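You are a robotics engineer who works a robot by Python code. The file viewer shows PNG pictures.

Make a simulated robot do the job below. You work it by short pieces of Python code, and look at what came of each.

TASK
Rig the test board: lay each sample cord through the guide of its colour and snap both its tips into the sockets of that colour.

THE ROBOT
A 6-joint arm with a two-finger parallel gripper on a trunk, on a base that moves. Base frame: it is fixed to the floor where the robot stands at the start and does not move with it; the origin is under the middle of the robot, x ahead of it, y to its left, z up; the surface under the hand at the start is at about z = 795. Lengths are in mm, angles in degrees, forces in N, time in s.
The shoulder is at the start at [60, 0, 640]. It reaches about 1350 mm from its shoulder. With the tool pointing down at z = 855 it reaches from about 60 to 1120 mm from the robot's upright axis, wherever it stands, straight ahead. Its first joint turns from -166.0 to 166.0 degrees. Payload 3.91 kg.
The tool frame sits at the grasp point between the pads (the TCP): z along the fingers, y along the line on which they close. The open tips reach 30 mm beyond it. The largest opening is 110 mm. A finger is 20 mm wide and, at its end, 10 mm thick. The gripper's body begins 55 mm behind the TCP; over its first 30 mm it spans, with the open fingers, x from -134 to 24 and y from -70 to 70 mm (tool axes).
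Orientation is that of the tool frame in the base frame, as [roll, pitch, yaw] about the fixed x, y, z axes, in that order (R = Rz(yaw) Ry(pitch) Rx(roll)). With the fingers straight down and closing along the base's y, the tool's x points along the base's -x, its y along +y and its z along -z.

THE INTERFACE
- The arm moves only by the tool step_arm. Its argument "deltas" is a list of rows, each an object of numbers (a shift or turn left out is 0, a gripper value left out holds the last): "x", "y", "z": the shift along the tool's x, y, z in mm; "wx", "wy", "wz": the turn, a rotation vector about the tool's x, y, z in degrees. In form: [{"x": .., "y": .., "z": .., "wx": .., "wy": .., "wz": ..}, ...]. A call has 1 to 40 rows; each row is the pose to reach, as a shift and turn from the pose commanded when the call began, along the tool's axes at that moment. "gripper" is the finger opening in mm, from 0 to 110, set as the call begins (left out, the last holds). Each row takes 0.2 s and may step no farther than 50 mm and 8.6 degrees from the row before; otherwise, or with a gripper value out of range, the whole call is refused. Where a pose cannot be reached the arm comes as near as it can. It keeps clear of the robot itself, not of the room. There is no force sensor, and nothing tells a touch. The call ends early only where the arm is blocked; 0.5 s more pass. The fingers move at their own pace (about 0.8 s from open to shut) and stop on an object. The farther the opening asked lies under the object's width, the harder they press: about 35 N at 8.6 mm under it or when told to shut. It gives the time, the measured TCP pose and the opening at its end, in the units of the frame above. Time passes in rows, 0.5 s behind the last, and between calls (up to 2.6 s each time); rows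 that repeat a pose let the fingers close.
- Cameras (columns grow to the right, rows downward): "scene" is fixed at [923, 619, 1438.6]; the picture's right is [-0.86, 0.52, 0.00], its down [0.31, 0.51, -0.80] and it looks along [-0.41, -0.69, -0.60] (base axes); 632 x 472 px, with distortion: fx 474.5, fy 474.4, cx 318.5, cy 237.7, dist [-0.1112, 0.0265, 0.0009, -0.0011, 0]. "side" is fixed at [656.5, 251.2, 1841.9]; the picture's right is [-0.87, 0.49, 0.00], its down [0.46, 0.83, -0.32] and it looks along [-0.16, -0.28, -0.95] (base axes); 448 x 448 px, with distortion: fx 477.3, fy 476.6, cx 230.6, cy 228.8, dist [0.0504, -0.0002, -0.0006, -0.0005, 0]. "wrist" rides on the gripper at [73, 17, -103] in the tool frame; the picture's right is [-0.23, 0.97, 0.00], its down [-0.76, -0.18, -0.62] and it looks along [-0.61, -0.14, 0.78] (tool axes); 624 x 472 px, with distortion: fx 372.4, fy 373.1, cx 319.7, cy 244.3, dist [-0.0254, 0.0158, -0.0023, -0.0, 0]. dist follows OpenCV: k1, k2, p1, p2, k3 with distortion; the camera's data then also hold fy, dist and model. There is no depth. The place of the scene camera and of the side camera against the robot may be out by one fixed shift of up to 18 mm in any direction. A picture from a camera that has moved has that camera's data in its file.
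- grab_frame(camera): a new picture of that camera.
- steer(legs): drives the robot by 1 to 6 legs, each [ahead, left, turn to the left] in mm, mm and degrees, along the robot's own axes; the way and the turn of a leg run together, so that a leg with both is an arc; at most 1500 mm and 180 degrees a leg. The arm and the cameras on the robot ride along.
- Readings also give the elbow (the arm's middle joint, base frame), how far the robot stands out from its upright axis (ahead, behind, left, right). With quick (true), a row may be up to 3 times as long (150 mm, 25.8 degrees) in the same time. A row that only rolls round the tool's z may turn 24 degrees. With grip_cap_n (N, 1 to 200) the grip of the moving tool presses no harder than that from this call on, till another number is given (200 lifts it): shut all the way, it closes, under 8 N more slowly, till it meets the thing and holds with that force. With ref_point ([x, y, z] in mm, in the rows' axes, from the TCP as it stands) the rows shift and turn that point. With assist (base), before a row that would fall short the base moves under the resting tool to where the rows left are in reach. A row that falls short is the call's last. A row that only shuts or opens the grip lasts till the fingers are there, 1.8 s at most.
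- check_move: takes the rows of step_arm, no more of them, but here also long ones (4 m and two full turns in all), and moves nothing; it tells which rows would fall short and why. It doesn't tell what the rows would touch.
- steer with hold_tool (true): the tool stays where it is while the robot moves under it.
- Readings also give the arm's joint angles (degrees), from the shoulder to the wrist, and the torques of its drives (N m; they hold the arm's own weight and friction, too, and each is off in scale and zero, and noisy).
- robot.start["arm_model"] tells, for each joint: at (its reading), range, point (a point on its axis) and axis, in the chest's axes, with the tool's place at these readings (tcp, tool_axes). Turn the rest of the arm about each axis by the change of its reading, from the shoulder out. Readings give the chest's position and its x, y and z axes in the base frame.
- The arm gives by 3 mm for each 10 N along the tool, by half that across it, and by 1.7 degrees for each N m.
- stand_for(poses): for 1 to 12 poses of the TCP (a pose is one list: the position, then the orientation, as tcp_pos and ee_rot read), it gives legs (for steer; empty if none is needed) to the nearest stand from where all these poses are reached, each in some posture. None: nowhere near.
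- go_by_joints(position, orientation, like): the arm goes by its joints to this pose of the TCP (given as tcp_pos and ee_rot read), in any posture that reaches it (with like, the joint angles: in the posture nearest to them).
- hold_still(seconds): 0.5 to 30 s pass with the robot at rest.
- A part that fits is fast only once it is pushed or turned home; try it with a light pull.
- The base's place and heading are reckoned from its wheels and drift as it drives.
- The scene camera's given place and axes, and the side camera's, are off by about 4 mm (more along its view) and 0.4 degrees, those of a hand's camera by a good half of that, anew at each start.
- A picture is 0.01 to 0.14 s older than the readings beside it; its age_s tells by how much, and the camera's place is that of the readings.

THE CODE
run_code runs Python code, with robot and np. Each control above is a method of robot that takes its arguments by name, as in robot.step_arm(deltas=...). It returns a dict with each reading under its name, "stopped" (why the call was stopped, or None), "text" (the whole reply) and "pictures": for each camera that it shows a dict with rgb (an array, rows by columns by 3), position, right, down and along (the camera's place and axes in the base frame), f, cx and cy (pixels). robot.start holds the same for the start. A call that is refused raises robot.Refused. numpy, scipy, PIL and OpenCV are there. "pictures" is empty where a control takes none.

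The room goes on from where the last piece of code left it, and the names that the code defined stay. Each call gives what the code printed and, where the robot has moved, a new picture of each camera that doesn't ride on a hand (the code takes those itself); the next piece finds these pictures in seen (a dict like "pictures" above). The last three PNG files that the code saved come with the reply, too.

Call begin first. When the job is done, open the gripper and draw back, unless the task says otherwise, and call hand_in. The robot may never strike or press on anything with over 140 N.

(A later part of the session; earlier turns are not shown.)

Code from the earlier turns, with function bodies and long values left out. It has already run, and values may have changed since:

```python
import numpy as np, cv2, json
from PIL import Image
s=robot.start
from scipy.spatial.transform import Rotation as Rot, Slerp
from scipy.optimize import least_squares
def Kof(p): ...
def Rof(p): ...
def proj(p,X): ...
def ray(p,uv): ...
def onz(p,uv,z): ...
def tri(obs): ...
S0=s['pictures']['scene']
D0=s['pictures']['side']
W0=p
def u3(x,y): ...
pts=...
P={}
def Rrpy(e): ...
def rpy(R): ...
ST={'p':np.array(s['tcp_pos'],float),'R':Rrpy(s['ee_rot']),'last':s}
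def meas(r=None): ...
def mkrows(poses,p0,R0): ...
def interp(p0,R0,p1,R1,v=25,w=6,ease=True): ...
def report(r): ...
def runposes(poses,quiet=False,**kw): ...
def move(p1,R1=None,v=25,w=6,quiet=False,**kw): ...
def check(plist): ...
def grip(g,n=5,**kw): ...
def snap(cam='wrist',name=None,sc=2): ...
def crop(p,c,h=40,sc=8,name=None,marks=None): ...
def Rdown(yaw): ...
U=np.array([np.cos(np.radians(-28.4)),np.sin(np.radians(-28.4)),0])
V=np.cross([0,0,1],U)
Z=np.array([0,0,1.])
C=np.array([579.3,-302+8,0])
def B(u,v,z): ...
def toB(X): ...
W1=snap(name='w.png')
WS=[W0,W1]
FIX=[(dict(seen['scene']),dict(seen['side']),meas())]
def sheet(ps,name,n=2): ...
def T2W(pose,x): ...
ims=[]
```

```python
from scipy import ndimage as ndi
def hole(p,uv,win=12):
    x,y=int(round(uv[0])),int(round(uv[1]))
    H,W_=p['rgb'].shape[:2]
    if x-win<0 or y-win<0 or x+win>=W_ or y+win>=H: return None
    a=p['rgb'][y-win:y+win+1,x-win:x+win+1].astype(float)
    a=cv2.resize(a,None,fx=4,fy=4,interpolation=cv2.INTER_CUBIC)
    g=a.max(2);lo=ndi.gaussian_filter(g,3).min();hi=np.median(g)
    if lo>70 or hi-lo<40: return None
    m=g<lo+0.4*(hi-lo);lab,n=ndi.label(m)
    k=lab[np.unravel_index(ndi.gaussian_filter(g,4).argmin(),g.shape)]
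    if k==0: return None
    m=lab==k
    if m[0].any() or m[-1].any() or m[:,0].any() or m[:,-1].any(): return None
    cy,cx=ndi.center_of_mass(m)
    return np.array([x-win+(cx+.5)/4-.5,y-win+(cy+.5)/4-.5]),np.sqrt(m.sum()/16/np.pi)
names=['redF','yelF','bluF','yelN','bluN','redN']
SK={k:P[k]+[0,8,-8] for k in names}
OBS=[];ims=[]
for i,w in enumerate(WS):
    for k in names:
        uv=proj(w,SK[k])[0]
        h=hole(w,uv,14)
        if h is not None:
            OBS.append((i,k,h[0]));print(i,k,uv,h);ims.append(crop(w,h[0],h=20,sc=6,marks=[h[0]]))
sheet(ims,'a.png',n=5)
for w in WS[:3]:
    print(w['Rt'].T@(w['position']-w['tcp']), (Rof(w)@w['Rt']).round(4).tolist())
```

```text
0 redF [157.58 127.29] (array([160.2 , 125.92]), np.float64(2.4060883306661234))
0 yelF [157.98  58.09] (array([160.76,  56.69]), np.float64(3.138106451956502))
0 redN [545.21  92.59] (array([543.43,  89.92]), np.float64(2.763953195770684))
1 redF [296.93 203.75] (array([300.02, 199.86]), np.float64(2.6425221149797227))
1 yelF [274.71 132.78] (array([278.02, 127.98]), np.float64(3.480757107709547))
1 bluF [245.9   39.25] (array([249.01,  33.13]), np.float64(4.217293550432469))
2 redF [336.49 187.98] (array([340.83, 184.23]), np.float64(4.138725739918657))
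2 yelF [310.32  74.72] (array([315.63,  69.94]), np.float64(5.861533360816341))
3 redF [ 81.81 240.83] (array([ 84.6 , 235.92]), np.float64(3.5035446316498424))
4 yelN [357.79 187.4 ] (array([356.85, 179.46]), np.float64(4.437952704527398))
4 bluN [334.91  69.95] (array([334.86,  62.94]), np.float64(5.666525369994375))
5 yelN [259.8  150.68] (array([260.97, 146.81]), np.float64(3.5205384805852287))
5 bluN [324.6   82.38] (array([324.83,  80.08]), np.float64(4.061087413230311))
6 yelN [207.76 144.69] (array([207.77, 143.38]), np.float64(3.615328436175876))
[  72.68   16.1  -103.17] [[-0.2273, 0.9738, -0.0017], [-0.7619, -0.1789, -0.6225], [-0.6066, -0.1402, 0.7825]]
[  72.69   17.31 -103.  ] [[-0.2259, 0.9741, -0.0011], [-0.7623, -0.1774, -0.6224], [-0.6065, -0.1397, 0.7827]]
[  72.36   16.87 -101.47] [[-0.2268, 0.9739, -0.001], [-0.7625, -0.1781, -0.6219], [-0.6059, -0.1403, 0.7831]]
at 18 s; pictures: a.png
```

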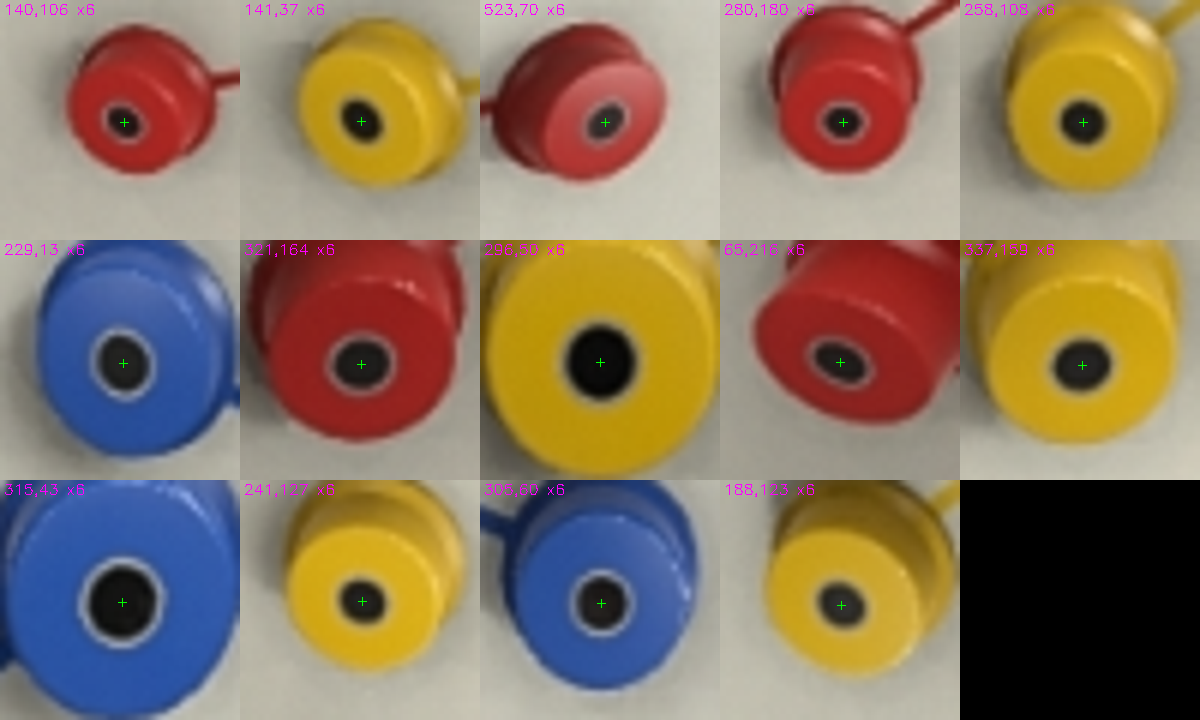

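```python
for i in range(3):
    r=robot.hold_still(seconds=0.5);w=snap()
    print(r['tcp_pos'],r['ee_rot'],w['position'],w['along'])
_snap=snap
def snap(cam='wrist',name=None,sc=2):
    p=_snap(cam,name,sc);p['cp']=ST['p'].copy();p['cR']=ST['R'].copy();p['J']=ST['last']['joint angles'];p['gap']=ST['last']['finger_gap'];return p
for w,(u,v,z,yaw) in zip(WS[1:],[(-40,-150,1020,-28.4),(20,-200,930,-28.4),(20,0,930,-28.4),(20,190,930,-28.4),(0,200,1000,30),(0,130,1000,90)]):
    w['cp']=B(u,v,z);w['cR']=Rdown(yaw)
W0['cp']=W0['tcp'];W0['cR']=W0['Rt']
def Rtilt(yaw,th): # th>0: fingers lean toward the heading yaw (lamp side up, wrist camera low)
    return Rdown(yaw)@Rot.from_euler('y',-th,degrees=True).as_matrix()
print(Rtilt(0,30))
for (u,v,z,yaw,th) in [(-60,200,930,61.6,0),(-30,150,920,61.6,25),(-60,200,930,-28.4,0),(-30,220,930,-90,0),(-30,-170,930,-90,0),(-60,-200,930,-28.4,0),(-40,-220,930,40,0)]:
    move(B(u,v,z),Rtilt(yaw,th),v=35,w=7)
    WS.append(snap())
    FIX.append((snap('scene'),snap('side'),meas()))
sheet(WS[7:],'w.png')
```

```text
[640.3, -179.9, 1001.9] [-180.0, 0.1, -90.3] [ 622.6 -254.  1103.7] [ 0.14  0.61 -0.78]
[640.3, -179.9, 1001.9] [-180.0, 0.1, -90.3] [ 622.6 -254.  1103.7] [ 0.14  0.61 -0.78]
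[640.3, -179.9, 1001.9] [-180.0, 0.1, -90.3] [ 622.6 -254.  1103.7] [ 0.14  0.61 -0.78]
[[-0.87  0.    0.5 ]
 [ 0.    1.    0.  ]
 [-0.5   0.   -0.87]]
t 22.1 tcp [621.9 -89.6 930.6] err [ 0.25 -0.07  0.6 ] rot err [-0.13  0.18 -0.1 ] gap 110.1 J [9.0, -1.9, 0.0, 106.7, -0.1, 75.2, -70.5]  
t 24.0 tcp [ 623.9 -146.8  923.2] err [-0.35  0.98  3.2 ] rot err [-0.13  0.17  0.14] gap 110.1 J [23.1, -1.6, 0.0, 109.4, 26.2, 71.6, -93.0]  
t 27.9 tcp [620.2 -89.3 933. ] err [-1.45  0.23  3.  ] rot err [-0.41 -0.12 -0.1 ] gap 110.1 J [9.0, -2.3, 0.0, 106.9, -0.2, 75.0, 19.5]  
t 30.9 tcp [655.9 -86.  933.1] err [-1.65  0.21  3.1 ] rot err [0.3 0.  0.1] gap 110.1 J [8.3, 1.1, 0.0, 103.3, 0.2, 75.5, 81.6]  
t 34.6 tcp [ 471.  -429.   930.7] err [-1.05  0.27  0.7 ] rot err [ 0.4 -0.1  0.1] gap 110.1 J [46.4, 0.5, 0.0, 104.2, 0.2, 75.4, 43.4]  
t 37.5 tcp [ 430.9 -439.8  932.4] err [-0.5   1.59  2.4 ] rot err [0.36 0.03 0.1 ] gap 110.1 J [50.1, -1.2, 0.0, 105.9, 0.2, 75.4, -21.8]  
t 40.6 tcp [ 439.3 -469.5  932.1] err [-0.18 -1.    2.1 ] rot err [ 0.17  0.27 -0.  ] gap 110.1 J [51.2, 1.3, 0.0, 103.3, 0.0, 75.4, -91.2]
at 41 s; pictures: scene, side, w.png
```

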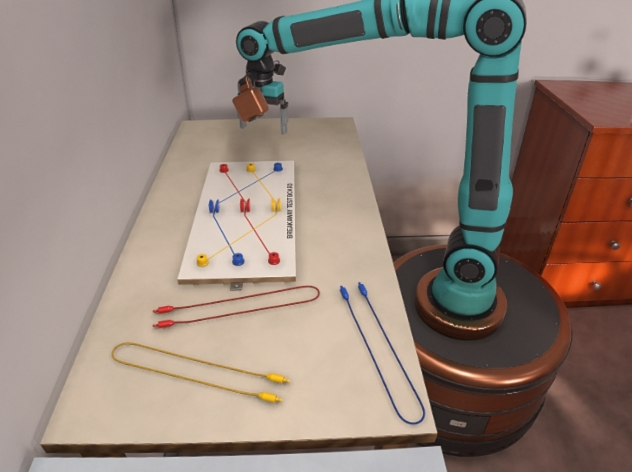

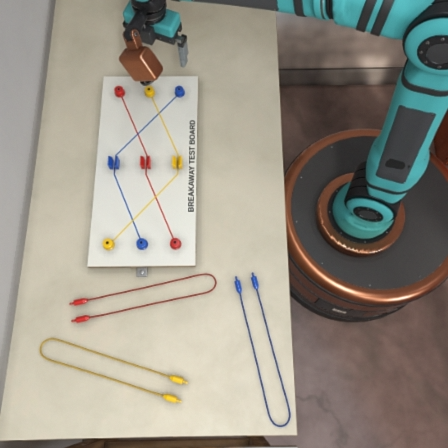

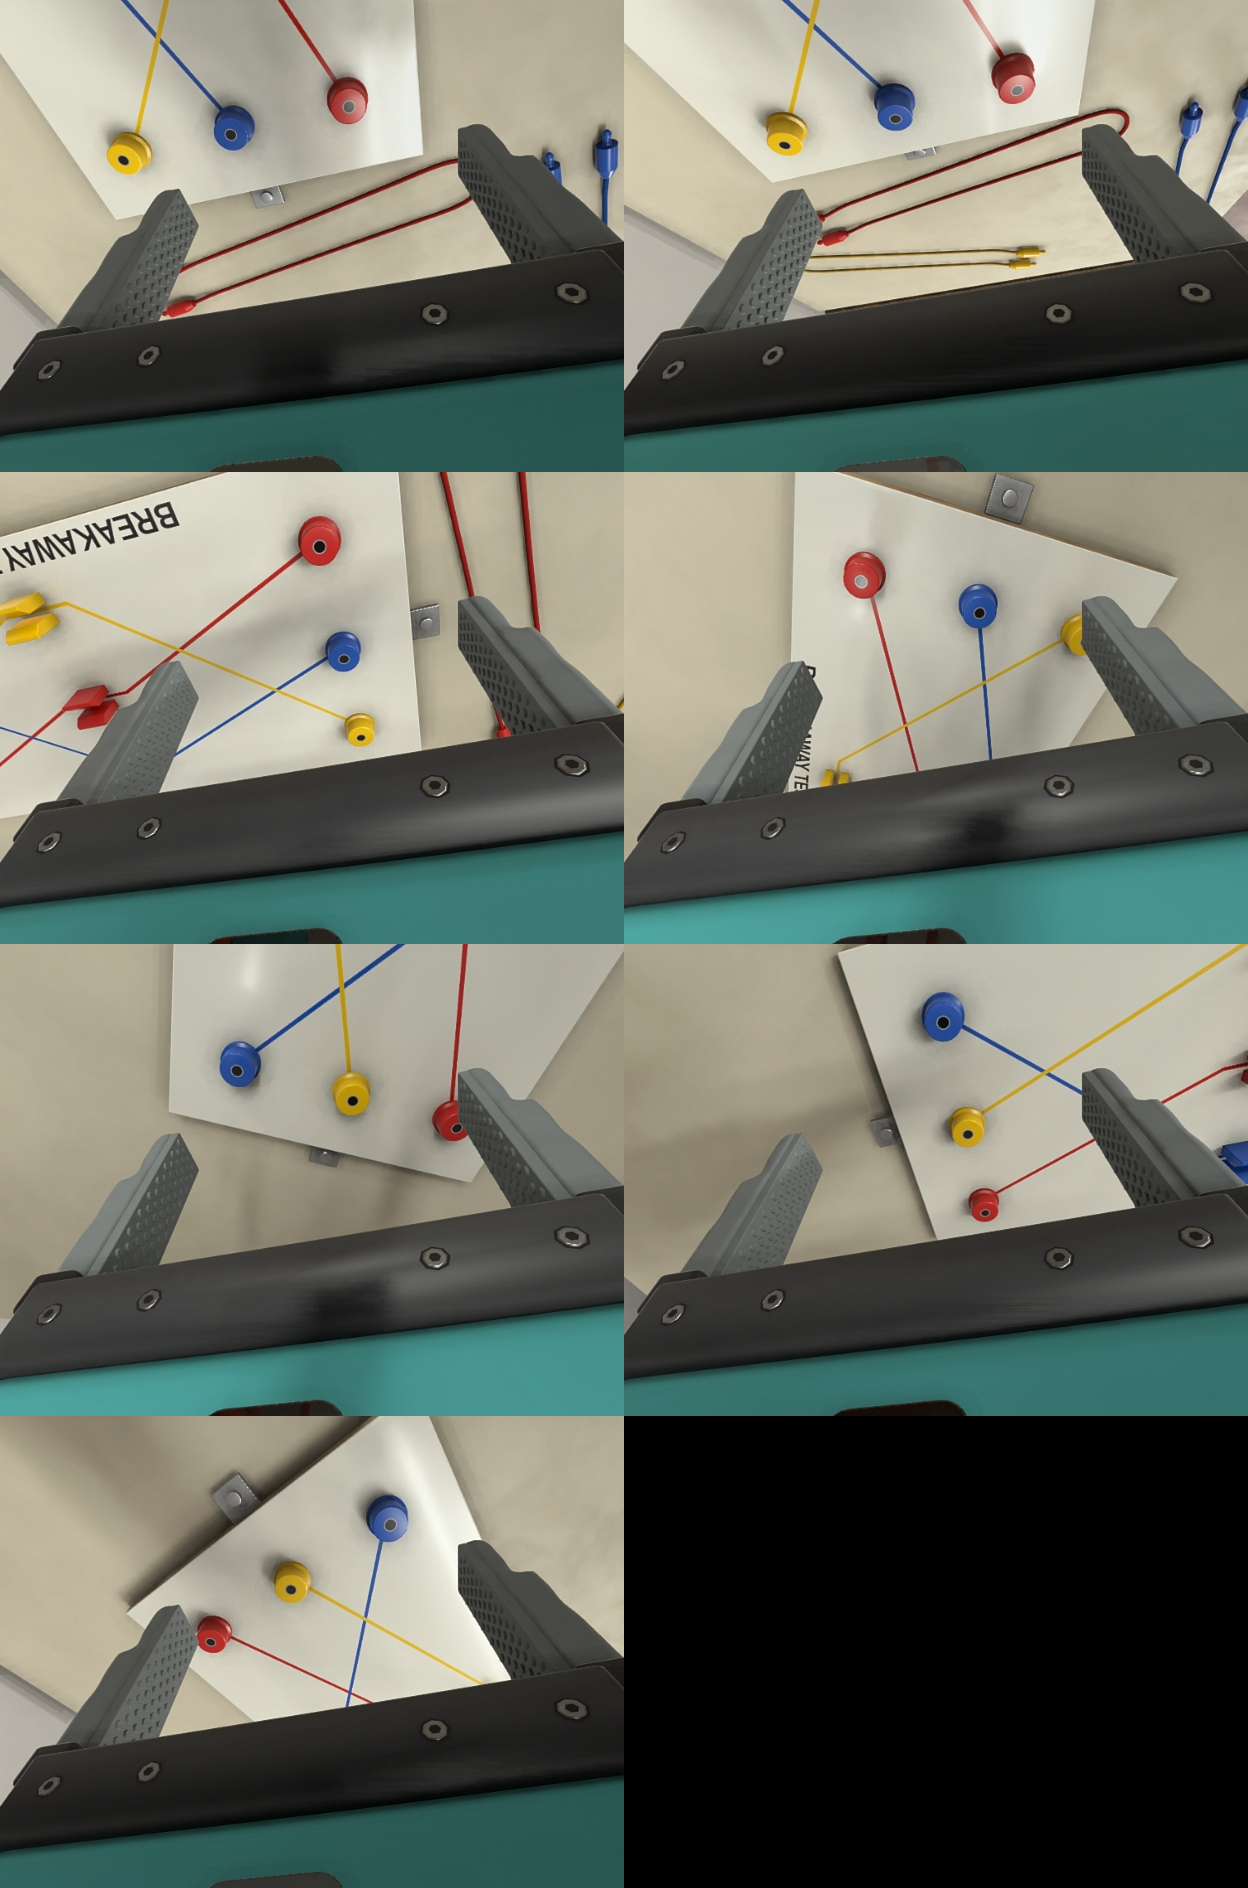

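```python
OBS=[]
for i,w in enumerate(WS):
    for k in names:
        uv=proj(w,SK[k])[0]
        h=hole(w,uv,14)
        if h is not None and not (i==11 and k=='redF'): OBS.append((i,k,h[0]))
print(len(OBS))
Rc0=np.mean([Rof(w)@w['cR'] for w in WS],0);uu,_,vv=np.linalg.svd(Rc0);Rc0=uu@vv
tc0=np.mean([w['Rt'].T@(w['position']-w['tcp']) for w in WS],0)
print(Rc0.round(4).tolist(),tc0)
def camfrom(pt,Rt,tc,Rc,base=W0):
    Rw=Rc@Rt.T
    return dict(position=pt+Rt@tc,right=Rw[0],down=Rw[1],along=Rw[2],f=base['f'],fy=base['fy'],cx=base['cx'],cy=base['cy'],dist=base['dist'])
OFF=np.mean([w['tcp']-w['cp'] for w in WS[1:]],0);print('OFF',OFF)
W0['cp']=W0['tcp']-OFF
def toolpose(w,mode):
    if mode=='cmd': return w['cp']+OFF,w['cR']
    if mode=='meas': return w['tcp'],w['Rt']
    if mode=='pic':
        Rt=Rof(w).T@Rc0; return w['position']-Rt@tc0,Rt
def BA(mode,sp,sr,verbose=False):
    n=len(WS)
    def unpack(x):
        tc=tc0+x[:3];Rc=Rot.from_rotvec(x[3:6],degrees=True).as_matrix()@Rc0
        X={k:SK[k]+x[6+3*j:9+3*j] for j,k in enumerate(names)}
        return tc,Rc,X,x[24:].reshape(n,6)
    def res(x):
        tc,Rc,X,d=unpack(x);cams=[]
        for w,di in zip(WS,d):
            pt,Rt=toolpose(w,mode);cams.append(camfrom(pt+di[:3],Rot.from_rotvec(di[3:],degrees=True).as_matrix()@Rt,tc,Rc))
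        r=[(proj(cams[i],X[k])[0]-uv)/0.25 for i,k,uv in OBS]
        return np.r_[np.ravel(r),x[:3]/2.5,x[3:6]/.3,(d/np.array([sp]*3+[sr]*3)).ravel()]
    o=least_squares(res,np.zeros(24+6*n))
    tc,Rc,X,d=unpack(o.x)
    print(mode,'cost',2*o.cost,'mount',o.x[:6],'pose sd',d.std(0))
    cov=np.linalg.inv(o.jac.T@o.jac);print(' sd',np.sqrt(np.diag(cov))[:9])
    for k in names: print('  ',k,X[k],toB(X[k]))
    return tc,Rc,X,d
for mode in ['cmd','meas','pic']: out=BA(mode,.5,.12)
```

```text
29
[[-0.227, 0.9739, -0.0009], [-0.7626, -0.1783, -0.6219], [-0.6058, -0.1404, 0.7831]] [  72.95   16.99 -101.97]
OFF [-0.97  0.1   2.4 ]
cmd cost 40.046085143511505 mount [ 0.23  0.95  0.08  0.24 -0.15  0.1 ] pose sd [0.43 0.33 0.25 0.06 0.06 0.04]
 sd [0.73 0.66 1.63 0.15 0.14 0.11 0.49 0.46 1.74]
   redF [ 550.75 -500.41  810.38] [  73.06 -195.15  810.38]
   yelF [ 485.15 -465.08  809.59] [  -1.45 -195.27  809.59]
   bluF [ 419.12 -429.4   809.7 ] [ -76.5  -195.29  809.7 ]
   yelN [ 741.6  -148.38  807.44] [ 73.51 205.29 807.44]
   bluN [ 674.99 -112.53  807.3 ] [ -2.14 205.14 807.3 ]
   redN [608.81 -76.91 806.38] [-77.3  204.99 806.38]
meas cost 41.83799057639314 mount [-0.96  0.79 -1.7   0.16 -0.22  0.04] pose sd [0.45 0.42 0.26 0.07 0.08 0.04]
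 sd [0.73 0.66 1.63 0.15 0.14 0.11 0.49 0.45 1.74]
   redF [ 551.32 -499.67  812.27] [  73.21 -194.23  812.27]
   yelF [ 485.77 -464.4   811.58] [  -1.22 -194.37  811.58]
   bluF [ 419.86 -429.02  811.09] [ -76.03 -194.6   811.09]
   yelN [ 740.92 -148.26  810.76] [ 72.85 205.07 810.76]
   bluN [ 674.9  -112.68  810.66] [ -2.15 204.96 810.66]
   redN [609.05 -77.13 809.65] [-76.98 204.92 809.65]
pic cost 13.79231434382525 mount [-0.53  1.1  -1.9   0.24 -0.18  0.13] pose sd [0.22 0.21 0.16 0.03 0.04 0.02]
 sd [0.73 0.66 1.62 0.15 0.14 0.11 0.49 0.46 1.74]
   redF [ 552.29 -501.24  810.9 ] [  74.81 -195.15  810.9 ]
   yelF [ 486.02 -465.64  810.8 ] [  -0.42 -195.35  810.8 ]
   bluF [ 419.73 -429.97  811.25] [ -75.7  -195.5   811.25]
   yelN [ 740.65 -148.41  811.95] [ 72.69 204.82 811.95]
   bluN [ 674.71 -112.92  811.8 ] [ -2.2  204.67 811.8 ]
   redN [608.87 -77.48 811.49] [-76.97 204.53 811.49]
at 41 s; pictures: none, as the robot has not moved
```

```python
for sp,sr in [(.2,.04),(.05,.01)]: out=BA('pic',sp,sr)
for w in WS:
    pt,Rt=toolpose(w,'pic')
    print(pt-w['cp'],Rot.from_matrix(Rt@w['cR'].T).as_rotvec(degrees=True),' | meas-pic',w['tcp']-pt, w['age_s'])
```

```text
pic cost 49.93981725061007 mount [-0.48  1.48 -2.76  0.29 -0.13  0.17] pose sd [0.17 0.16 0.1  0.02 0.02 0.01]
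 sd [0.39 0.38 0.9  0.08 0.08 0.05 0.25 0.22 0.92]
   redF [ 552.31 -501.18  812.12] [  74.79 -195.08  812.12]
   yelF [ 486.05 -465.6   812.08] [  -0.41 -195.3   812.08]
   bluF [ 419.84 -429.89  812.81] [ -75.64 -195.38  812.81]
   yelN [ 740.84 -148.4   812.78] [ 72.85 204.91 812.78]
   bluN [ 674.74 -112.88  812.72] [ -2.19 204.71 812.72]
   redN [609.06 -77.51 812.  ] [-76.79 204.59 812.  ]
pic cost 160.92143953643512 mount [-0.6   1.76 -2.76  0.31 -0.06  0.19] pose sd [0.04 0.04 0.02 0.   0.01 0.  ]
 sd [0.22 0.23 0.5  0.04 0.05 0.03 0.16 0.14 0.53]
   redF [ 552.3  -501.19  812.37] [  74.8  -195.09  812.37]
   yelF [ 486.07 -465.63  812.52] [  -0.38 -195.32  812.52]
   bluF [ 419.94 -429.78  813.7 ] [ -75.6  -195.23  813.7 ]
   yelN [ 740.94 -148.38  812.87] [ 72.93 204.98 812.87]
   bluN [ 674.68 -112.82  813.1 ] [ -2.27 204.74 813.1 ]
   redN [609.49 -77.72 811.59] [-76.31 204.61 811.59]
[-0.61 -0.76  3.67] [ 0.03 -0.06 -0.02]  | meas-pic [-0.37  0.86 -1.27] 0.091
[-2.08  0.7   4.78] [-0.02 -0.04  0.16]  | meas-pic [-0.5  -0.18 -1.08] 0.082
[-0.39  0.36  2.5 ] [ 0.09 -0.05  0.11]  | meas-pic [-0.47  0.38  0.5 ] 0.095
[-1.    0.29  1.68] [ 0.06 -0.    0.12]  | meas-pic [-0.99 -1.28  0.62] 0.088
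[-1.84  0.28  2.23] [ 0.05 -0.05  0.05]  | meas-pic [ 0.78 -0.3  -0.13] 0.097
[-1.54 -1.22  2.22] [-0.14  0.04 -0.23]  | meas-pic [1.12 0.19 0.88] 0.103
[-1.12 -1.13  1.99] [ 0.21  0.   -0.33]  | meas-pic [ 0.29  0.97 -0.09] 0.111
[ 1.41 -0.38  1.46] [-0.06  0.12 -0.02]  | meas-pic [-1.15  0.32 -0.86] 0.107
[-0.58  1.46  3.36] [-0.1  -0.08 -0.  ]  | meas-pic [ 0.23 -0.47 -0.16] 0.086
[-0.65  0.01  3.33] [-0.4  -0.16  0.03]  | meas-pic [-0.8   0.23 -0.33] 0.108
[-1.75 -0.5   2.6 ] [0.13 0.12 0.01]  | meas-pic [0.1  0.71 0.5 ] 0.1
[-1.55 -0.39  1.04] [0.08 0.09 0.21]  | meas-pic [ 0.49  0.66 -0.34] 0.09
[-0.06 -0.6   2.21] [ 0.17  0.06 -0.05]  | meas-pic [-0.43  2.2   0.19] 0.099
[-1.04 -1.84  2.11] [ 0.17  0.18 -0.09]  | meas-pic [ 0.87  0.84 -0.01] 0.09
at 41 s; pictures: none, as the robot has not moved
```

```python
tc,Rc,SKW,_=BA('pic',.25,.05)
C=np.mean([SKW[k] for k in names],0);ZS=C[2];C[2]=0
V=sum(SKW[k] for k in names[3:])-sum(SKW[k] for k in names[:3]);V[2]=0;V/=np.linalg.norm(V);U=np.cross(V,Z)
YB=np.degrees(np.arctan2(U[1],U[0]));print(C,ZS,YB)
for k in names: print(k,toB(SKW[k]))
def fixw(w):
    pt,Rt=toolpose(w,'pic');o=dict(w);o.update(camfrom(pt,Rt,tc,Rc));o['pt']=pt;o['Rtt']=Rt;return o
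def adj(p,x):
    o=dict(p);Rw=Rof(p)@Rot.from_rotvec(x[3:],degrees=True).as_matrix().T
    o['position']=p['position']+x[:3];o['right'],o['down'],o['along']=Rw;return o
def resf(x):
    a=adj(S0,np.r_[x[:3]+x[3:6],x[6:9]]);b=adj(D0,np.r_[x[:3]+x[9:12],x[12:15]])
    r=[]
    for k in names:
        r+=list((proj(a,SKW[k])[0]-u3(*pts[k][0]))/.4)+list((proj(b,SKW[k])[0]-u3(*pts[k][1]))/.4)
    for k in pts:
        if k in names or k in('lamp','finger'): continue
        X,e=tri([(a,u3(*pts[k][0])),(b,u3(*pts[k][1]))]);r+=list((proj(a,X)[0]-u3(*pts[k][0]))/.5)+list((proj(b,X)[0]-u3(*pts[k][1]))/.5)
    return np.r_[r,x[:3]/10,x[3:6]/3,x[6:9]/.3,x[9:12]/3,x[12:15]/.3]
o=least_squares(resf,np.zeros(15));xf=o.x;print(xf,2*o.cost)
XF={'scene':np.r_[xf[:3]+xf[3:6],xf[6:9]],'side':np.r_[xf[:3]+xf[9:12],xf[12:15]]}
SC=adj(S0,XF['scene']);SD=adj(D0,XF['side'])
for k,(a,b) in pts.items():
    P[k],e=tri([(SC,u3(*a)),(SD,u3(*b))]);print(k,toB(P[k]),e)
# carving
g=np.stack(np.meshgrid(np.arange(-160,-60,3.),np.arange(-50,100,3.),np.arange(-160,-20,3.),indexing='ij'),-1).reshape(-1,3)
votes=np.zeros(len(g));tot=np.zeros(len(g))
for a,b,ps in FIX:
    for im,c in((a,SC),(b,SD)):
        hsv=cv2.cvtColor(im['rgb'],cv2.COLOR_RGB2HSV).astype(int)
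        bg=(hsv[...,1]<75)&(hsv[...,2]>115)
        bg=ndi.binary_opening(bg,iterations=2)
        uv=np.round(proj(c,T2W(ps,g))).astype(int);H,W_=bg.shape
        ok=(uv[:,0]>=0)&(uv[:,0]<W_)&(uv[:,1]>=0)&(uv[:,1]<H)
        votes[ok]+=bg[uv[ok,1],uv[ok,0]];tot+=ok
L=g[votes<=1];print(len(L),L.min(0),L.max(0))
import matplotlib; matplotlib.use('Agg'); import matplotlib.pyplot as plt
f,ax=plt.subplots(1,3,figsize=(15,5))
for a,(i,j) in zip(ax,[(0,2),(1,2),(0,1)]): a.plot(L[:,i],L[:,j],'.');a.set_aspect('equal');a.grid();a.set_xlabel('xyz'[i]);a.set_ylabel('xyz'[j])
f.savefig('a.png')
```

```text
pic cost 37.321919432950324 mount [-0.46  1.4  -2.66  0.28 -0.14  0.17] pose sd [0.19 0.18 0.11 0.02 0.02 0.01]
 sd [0.45 0.44 1.04 0.09 0.09 0.06 0.28 0.25 1.07]
   redF [ 552.31 -501.18  811.95] [  74.8  -195.08  811.95]
   yelF [ 486.05 -465.6   811.87] [  -0.41 -195.3   811.87]
   bluF [ 419.81 -429.91  812.52] [ -75.65 -195.41  812.52]
   yelN [ 740.81 -148.4   812.67] [ 72.82 204.89 812.67]
   bluN [ 674.74 -112.89  812.57] [ -2.19 204.71 812.57]
   redN [608.99 -77.48 812.  ] [-76.87 204.58 812.  ]
[ 580.45 -289.24    0.  ] 812.2634572090606 -28.162902203331083
redF [  75.22 -200.13  811.95]
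yelF [   0.01 -200.03  811.87]
bluF [ -75.23 -199.83  812.52]
yelN [ 74.9  199.85 812.67]
bluN [ -0.11 199.98 812.57]
redN [-74.79 200.16 812.  ]
[-0.37  7.87 -9.81  0.34  0.98  1.94 -0.02  0.04  0.12 -0.37 -0.28 -2.82  0.07  0.19  0.26] 17.28122922793664
redF [  74.55 -199.94  812.44] [0.2, 0.2]
yelF [  -0.01 -200.28  811.93] [0.1, 0.1]
bluF [ -74.82 -200.21  811.8 ] [0.0, 0.1]
yelN [ 75.35 200.08 813.17] [0.2, 0.2]
bluN [ -0.38 199.63 811.84] [0.0, 0.0]
redN [-74.83 200.51 812.39] [0.2, 0.2]
c1 [119.22 247.54 795.19] [0.1, 0.1]
c2 [-119.12  248.26  793.84] [0.0, 0.0]
c3 [-119.09 -252.49  792.53] [0.2, 0.2]
c4 [ 119.93 -249.44  797.  ] [0.2, 0.3]
rtip1 [152.72 329.28 786.26] [0.1, 0.1]
rtip2 [144.29 366.84 786.92] [0.1, 0.1]
rrear1 [113.62 322.92 788.4 ] [0.3, 0.3]
rrear2 [105.75 360.45 787.67] [0.1, 0.1]
ytip1 [-106.96  496.49  786.3 ] [0.2, 0.2]
ytip2 [-94.82 532.99 786.77] [0.2, 0.1]
yrear1 [-69.12 486.18 787.  ] [0.5, 0.4]
yrear2 [-56.81 521.61 786.85] [0.4, 0.3]
btip1 [-209.46  272.58  786.63] [0.2, 0.2]
btip2 [-246.68  264.64  786.78] [0.1, 0.1]
brear1 [-217.74  311.53  784.52] [0.6, 0.5]
brear2 [-254.69  303.65  784.88] [0.1, 0.1]
tab1 [-327.6   597.13  778.63] [0.4, 0.2]
lamp [  24.54   47.43 1182.83] [1.8, 2.3]
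finger [ -83.2     8.47 1096.3 ] [0.4, 0.5]
7628 [-139.  -20. -145.] [-61.  64. -43.]
Traceback (most recent call last):
  File "code10", line 38, in <module>
    import matplotlib; matplotlib.use('Agg'); import matplotlib.pyplot as plt
    ^^^^^^^^^^^^^^^^^
ModuleNotFoundError: No module named 'matplotlib'
at 41 s; pictures: none, as the robot has not moved
```

```python
for x in np.arange(-139,-60,6):
    m=L[:,0]==x
    if m.any():
        q=L[m];k=q[:,2].argmax();print(x,'y',q[:,1].min(),q[:,1].max(),'z',q[:,2].min(),q[:,2].max(),'at y',q[k,1])
Lh=L[L[:,0]<-85]
for th in [-20,-25,-30,-35,-40,-45]:
    h=(Lh@Rtilt(0,th).T);k=h[:,2].argmin();print(th,h[k],Lh[k])
a,b,ps=FIX[3];ims=[]
for i in [3,5,6,7]:
    a,b,ps=FIX[i]
    c=proj(SC,T2W(ps,[-30,0,-70]))[0]
    ims.append(crop(a,c,h=75,sc=5,marks=proj(SC,T2W(ps,[[-134,39,-55],[-92,39,-55],[73,17,-103],[93,17,-103],[73,17,-123],[0,60,30],[0,-60,30]]))))
sheet(ims,'a.png')
```

```text
-139 y 16.0 22.0 z -79.0 -70.0 at y 22.0
-133 y 4.0 52.0 z -103.0 -55.0 at y 28.0
-127 y -8.0 61.0 z -118.0 -49.0 at y 13.0
-121 y -14.0 64.0 z -127.0 -46.0 at y 7.0
-115 y -17.0 64.0 z -127.0 -43.0 at y 7.0
-109 y -17.0 64.0 z -127.0 -46.0 at y 10.0
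-103 y -17.0 64.0 z -127.0 -46.0 at y 10.0
-97 y -17.0 61.0 z -133.0 -52.0 at y 10.0
-91 y -14.0 52.0 z -139.0 -73.0 at y 31.0
-85 y -17.0 19.0 z -142.0 -109.0 at y -11.0
-79 y -17.0 13.0 z -142.0 -115.0 at y -17.0
-73 y -17.0 13.0 z -145.0 -115.0 at y -17.0
-67 y -17.0 16.0 z -145.0 -115.0 at y -17.0
-61 y -20.0 16.0 z -145.0 -115.0 at y -20.0
-20 [132.25  10.     0.82] [-124.   10.  -46.]
-25 [131.82  10.   -10.71] [-124.   10.  -46.]
-30 [130.39  10.   -22.16] [-124.   10.  -46.]
-35 [127.96  10.   -33.44] [-124.   10.  -46.]
-40 [124.56  10.   -44.47] [-124.   10.  -46.]
-45 [137.18  34.   -55.15] [-136.   34.  -58.]
at 41 s; pictures: a.png
```

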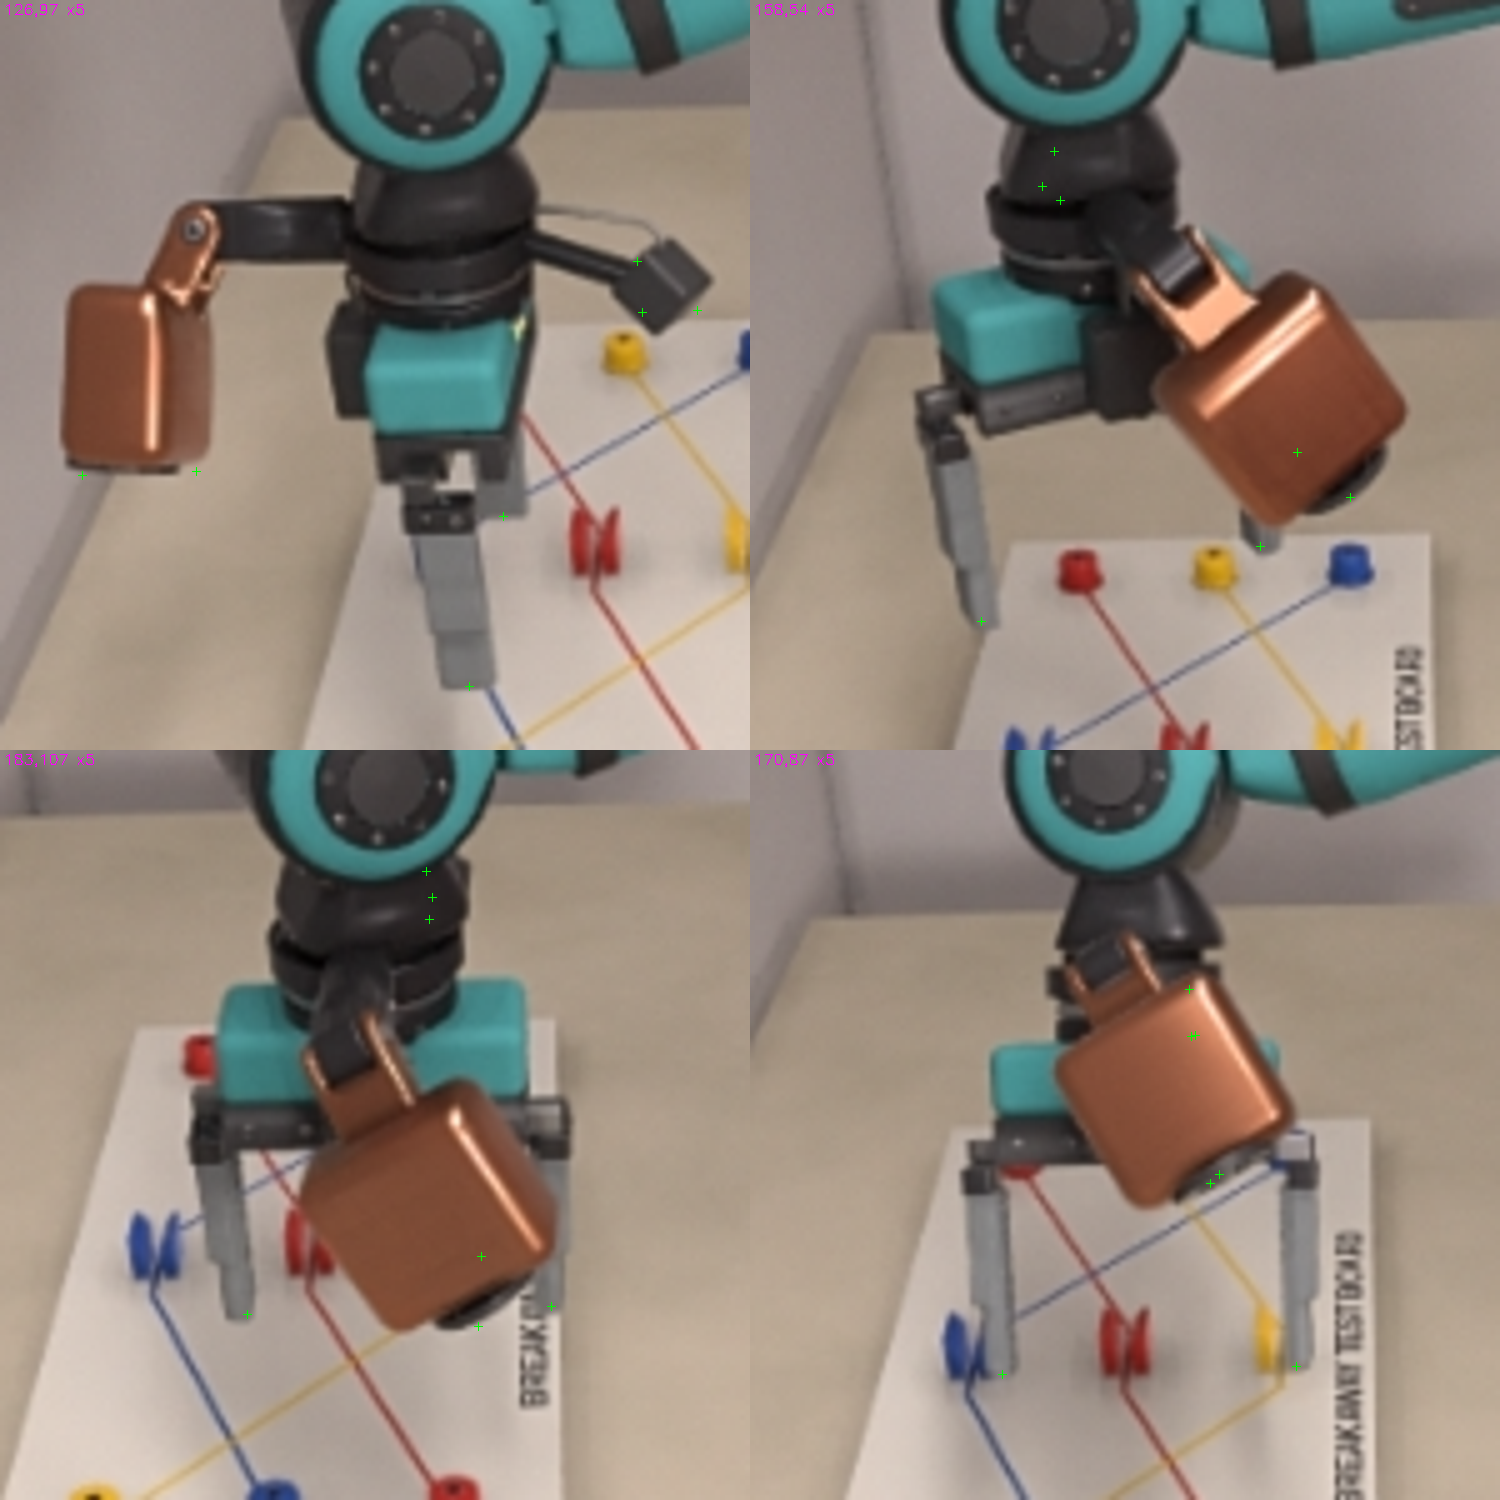

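```python
_snap2=snap
def snap(cam='wrist',name=None,sc=2):
    p=_snap2(cam,name,sc)
    if cam=='wrist': return fixw(p)
    return adj(p,XF[cam])
# hand model (tool frame) for clearance checks
HL=np.array([[-128,10,-45],[-100,10,-45],[-135,34,-55],[-135,55,-75],[-128,-17,-100],[-100,-17,-100],[-128,66,-80],[-100,66,-80],[-128,35,-128],[-40,0,-60]])
HC=np.array([[79,8,-95],[79,31,-95],[99,10,-113],[99,33,-113],[85,20,-131]])
HB=np.array([[sx*24,sy*70,z] for sx in(-1,1) for sy in(-1,1) for z in(-55,-105)]+[[55*np.cos(a),55*np.sin(a),-205] for a in np.arange(0,6.28,.5)])
def clear(p,R):
    o={}
    for n,h in(('lamp',HL),('cam',HC),('body',HB)):
        q=toB(p+h@R.T);k=q[:,2].argmin();o[n]=(q[k].round(0).tolist(),'umax',round(q[:,0].max()))
    return o
def Rb(head,th): return Rtilt(YB+head,th)   # heading of lamp side in board frame (0=+U, 90=+V)
ZT,ZB=779.5,794.5
move(B(0,-100,960),Rb(90,0),v=35,w=7)
p1,R1=B(14,-25,890),Rb(90,40);print(clear(p1,R1))
move(p1,R1)
G1=snap(name='w.png')
```

```text
t 42.6 tcp [ 532.3 -379.1  961.5] err [-0.95 -1.7   1.5 ] rot err [-0.32 -0.17 -0.24] gap 110.1 J [38.7, 0.9, 0.0, 100.6, -0.1, 78.1, -100.4]  
{'lamp': ([14.0, -33.0, 962.0], 'umax', 31), 'cam': ([6.0, -147.0, 912.0], 'umax', 6), 'body': ([84.0, -79.0, 917.0], 'umax', 84)}
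t 45.1 tcp [ 581.6 -317.9  893.6] err [ 0.61 -0.01  3.6 ] rot err [-0.   -0.   -0.14] gap 110.1 J [43.5, 5.9, 0.0, 107.2, 38.8, 81.5, -116.3]
at 45 s; pictures: scene, side, w.png
```

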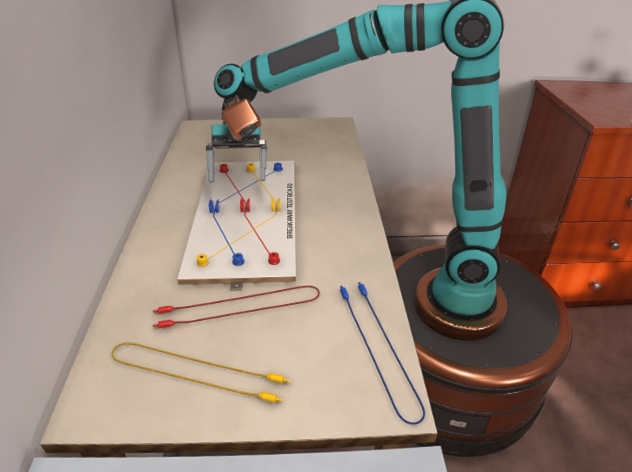

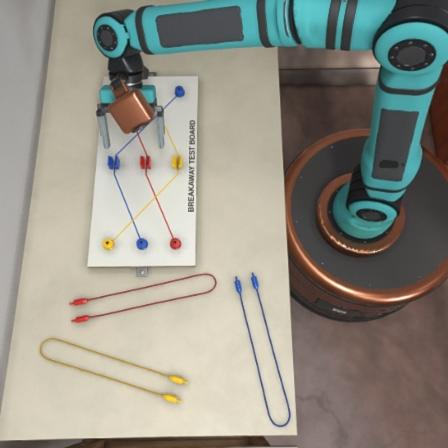

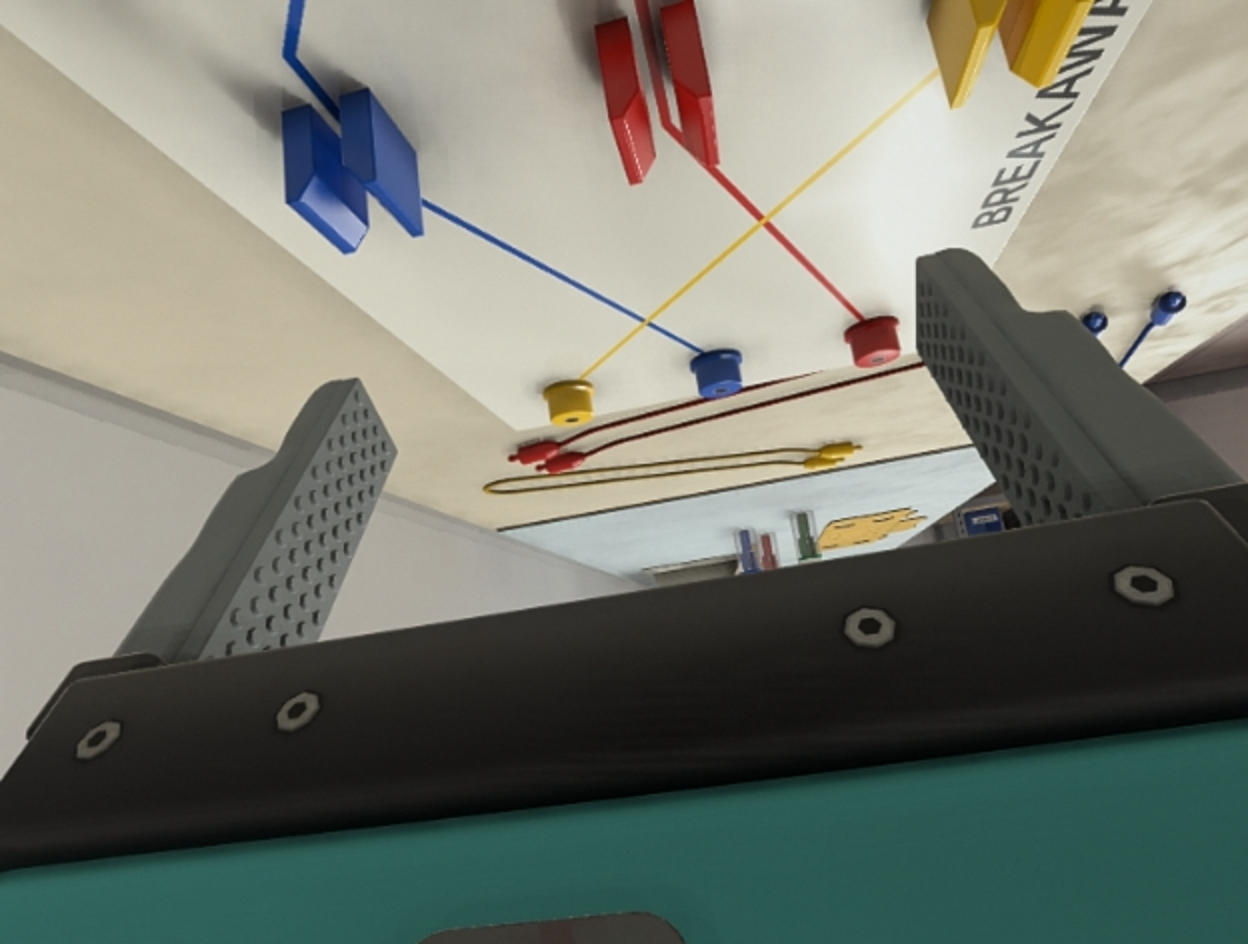

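```python
p1,R1=B(17,-15,862),Rb(90,45);print(clear(p1,R1))
move(p1,R1)
G2=snap(name='w.png')
move(B(0,50,950),Rb(90,0),v=30)
move(B(60,345,950),Rb(90,0),v=30)
p1,R1=B(135,345,860),Rb(100,0);print(clear(p1,R1))
move(p1,R1)
G3=snap(name='w2.png')
```

```text
{'lamp': ([17.0, -29.0, 933.0], 'umax', 34), 'cam': ([7.0, -165.0, 872.0], 'umax', 9), 'body': ([87.0, -71.0, 884.0], 'umax', 87)}
t 46.2 tcp [ 588.7 -310.7  864.1] err [ 0.34 -0.21  2.1 ] rot err [-0.03 -0.06 -0.11] gap 110.1 J [43.7, 7.6, 0.0, 109.6, 43.7, 80.9, -120.0]  
t 48.9 tcp [ 603.4 -246.2  950.6] err [-0.65 -1.04  0.6 ] rot err [ 0.13 -0.18 -0.14] gap 110.1 J [24.4, 0.2, 0.0, 102.3, 0.2, 77.1, -86.2]  
t 52.1 tcp [794.6 -11.7 952.9] err [-1.58  1.71  2.9 ] rot err [ 0.04 -0.14 -0.14] gap 110.1 J [1.0, 13.4, 0.0, 86.1, 0.0, 80.1, -62.7]  
{'lamp': ([103.0, 469.0, 905.0], 'umax', 134), 'cam': ([141.0, 266.0, 955.0], 'umax', 142), 'body': ([200.0, 381.0, 915.0], 'umax', 208)}
t 54.1 tcp [860.7 -50.8 862.3] err [-1.6  -1.99  2.3 ] rot err [ 0.13  0.06 -0.04] gap 110.1 J [3.6, 21.3, 0.0, 84.5, 0.0, 74.0, -75.5]
at 54 s; pictures: scene, side, w.png, w2.png
```

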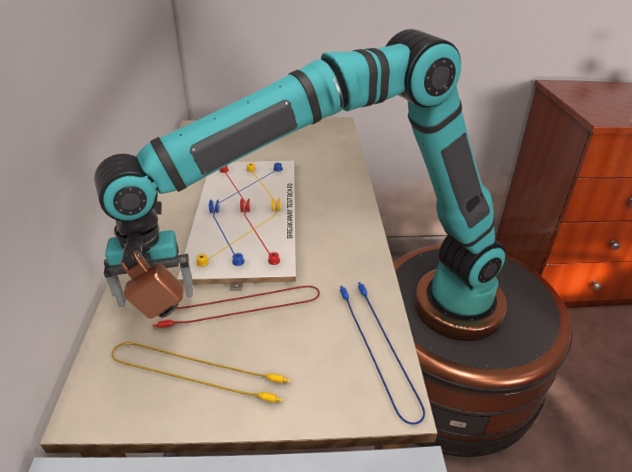

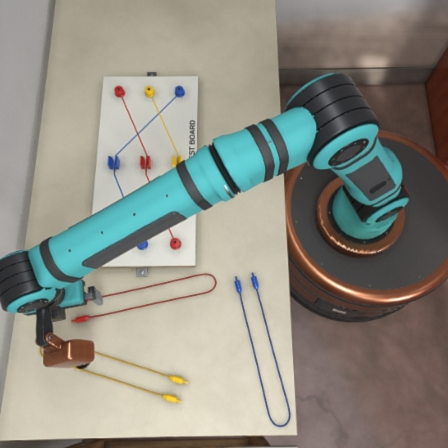

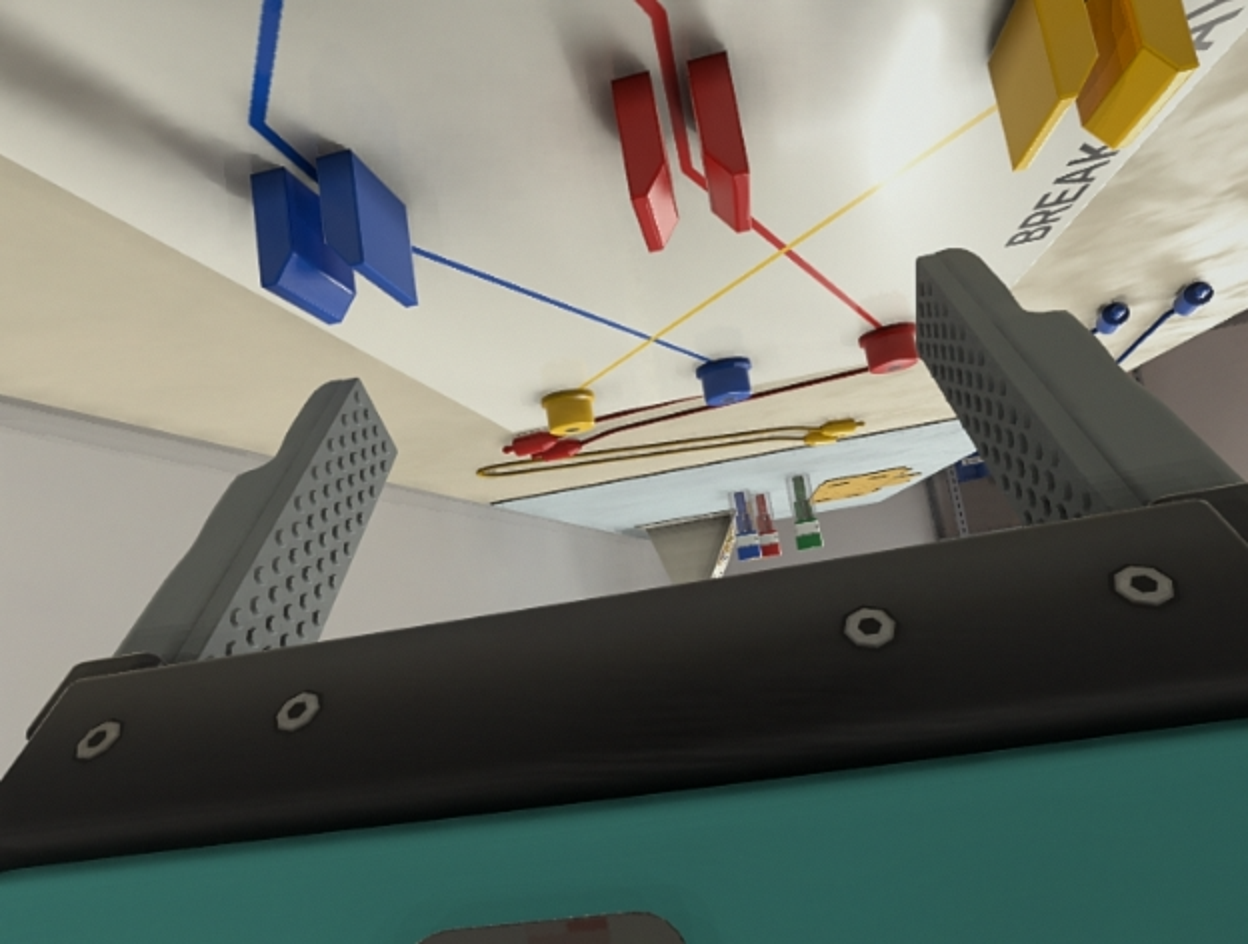

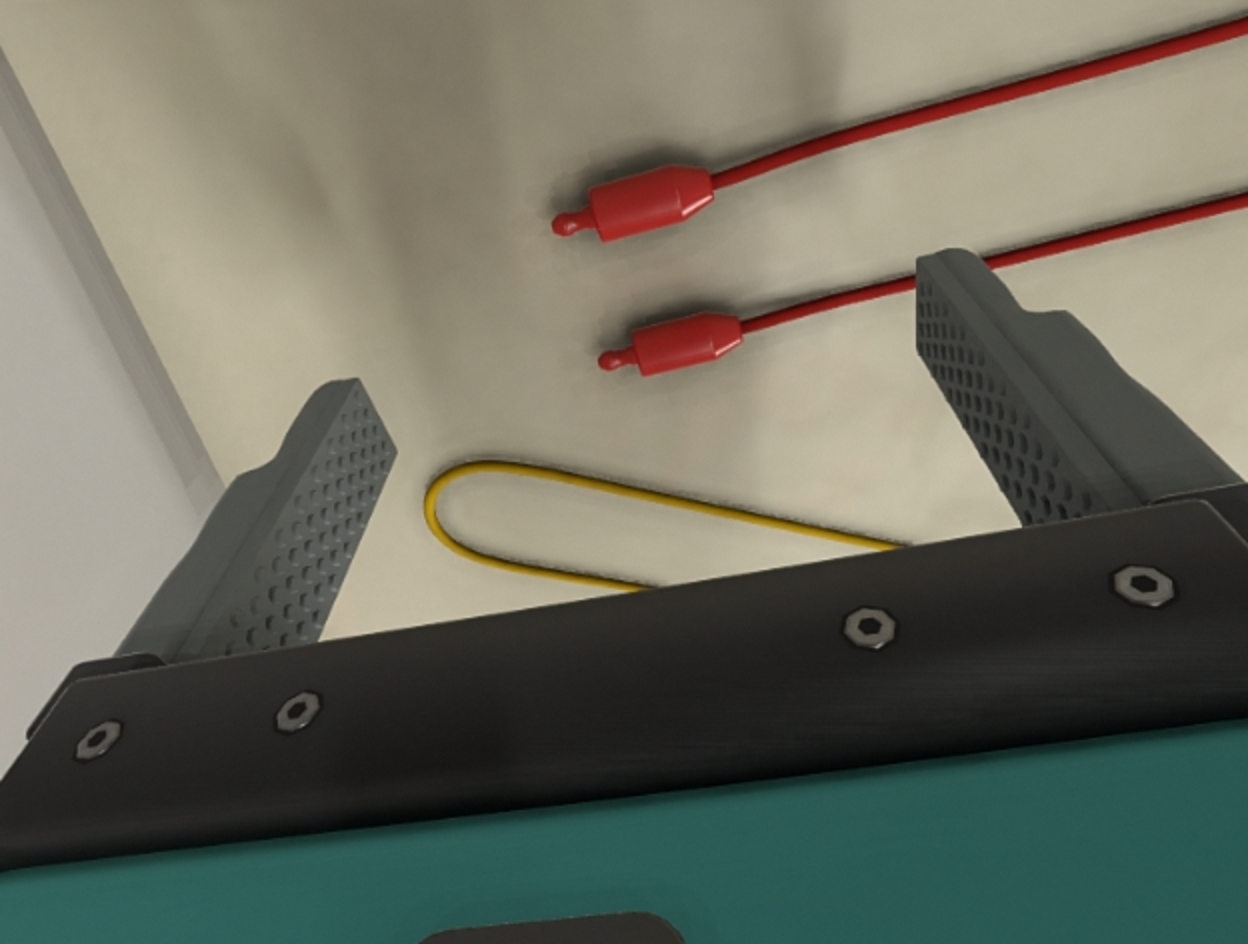

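```python
check([(B(130,340,880),Rb(150,0)),(B(130,340,880),Rb(189,0)),(B(118,324,870),Rb(189,-28)),(B(118,324,815),Rb(189,-28))])
move(B(120,345,865),Rb(145,0))
G4=snap()
p1,R1=B(118,324,865),Rb(189,-28);print(clear(p1,R1))
move(p1,R1,gripper=50)
G5=snap(name='w.png')
sheet([G4],'w2.png',1)
```

```text
every row is in reach
t 56.7 tcp [848.6 -40.8 867.5] err [-0.48  0.93  2.5 ] rot err [ 0.13  0.18 -0.24] gap 110.1 J [3.0, 20.0, 0.0, 85.8, 0.0, 74.1, -119.7]  
{'lamp': ([-13.0, 293.0, 845.0], 'umax', 55), 'cam': ([144.0, 320.0, 986.0], 'umax', 157), 'body': ([61.0, 386.0, 902.0], 'umax', 124)}
t 59.5 tcp [836.4 -59.  867.9] err [-1.   0.3  2.9] rot err [-0.07 -0.19 -0.04] gap 50.1 J [2.3, 10.9, 0.0, 101.1, -11.9, 41.2, -156.0]
at 59 s; pictures: scene, side, w.png, w2.png
```

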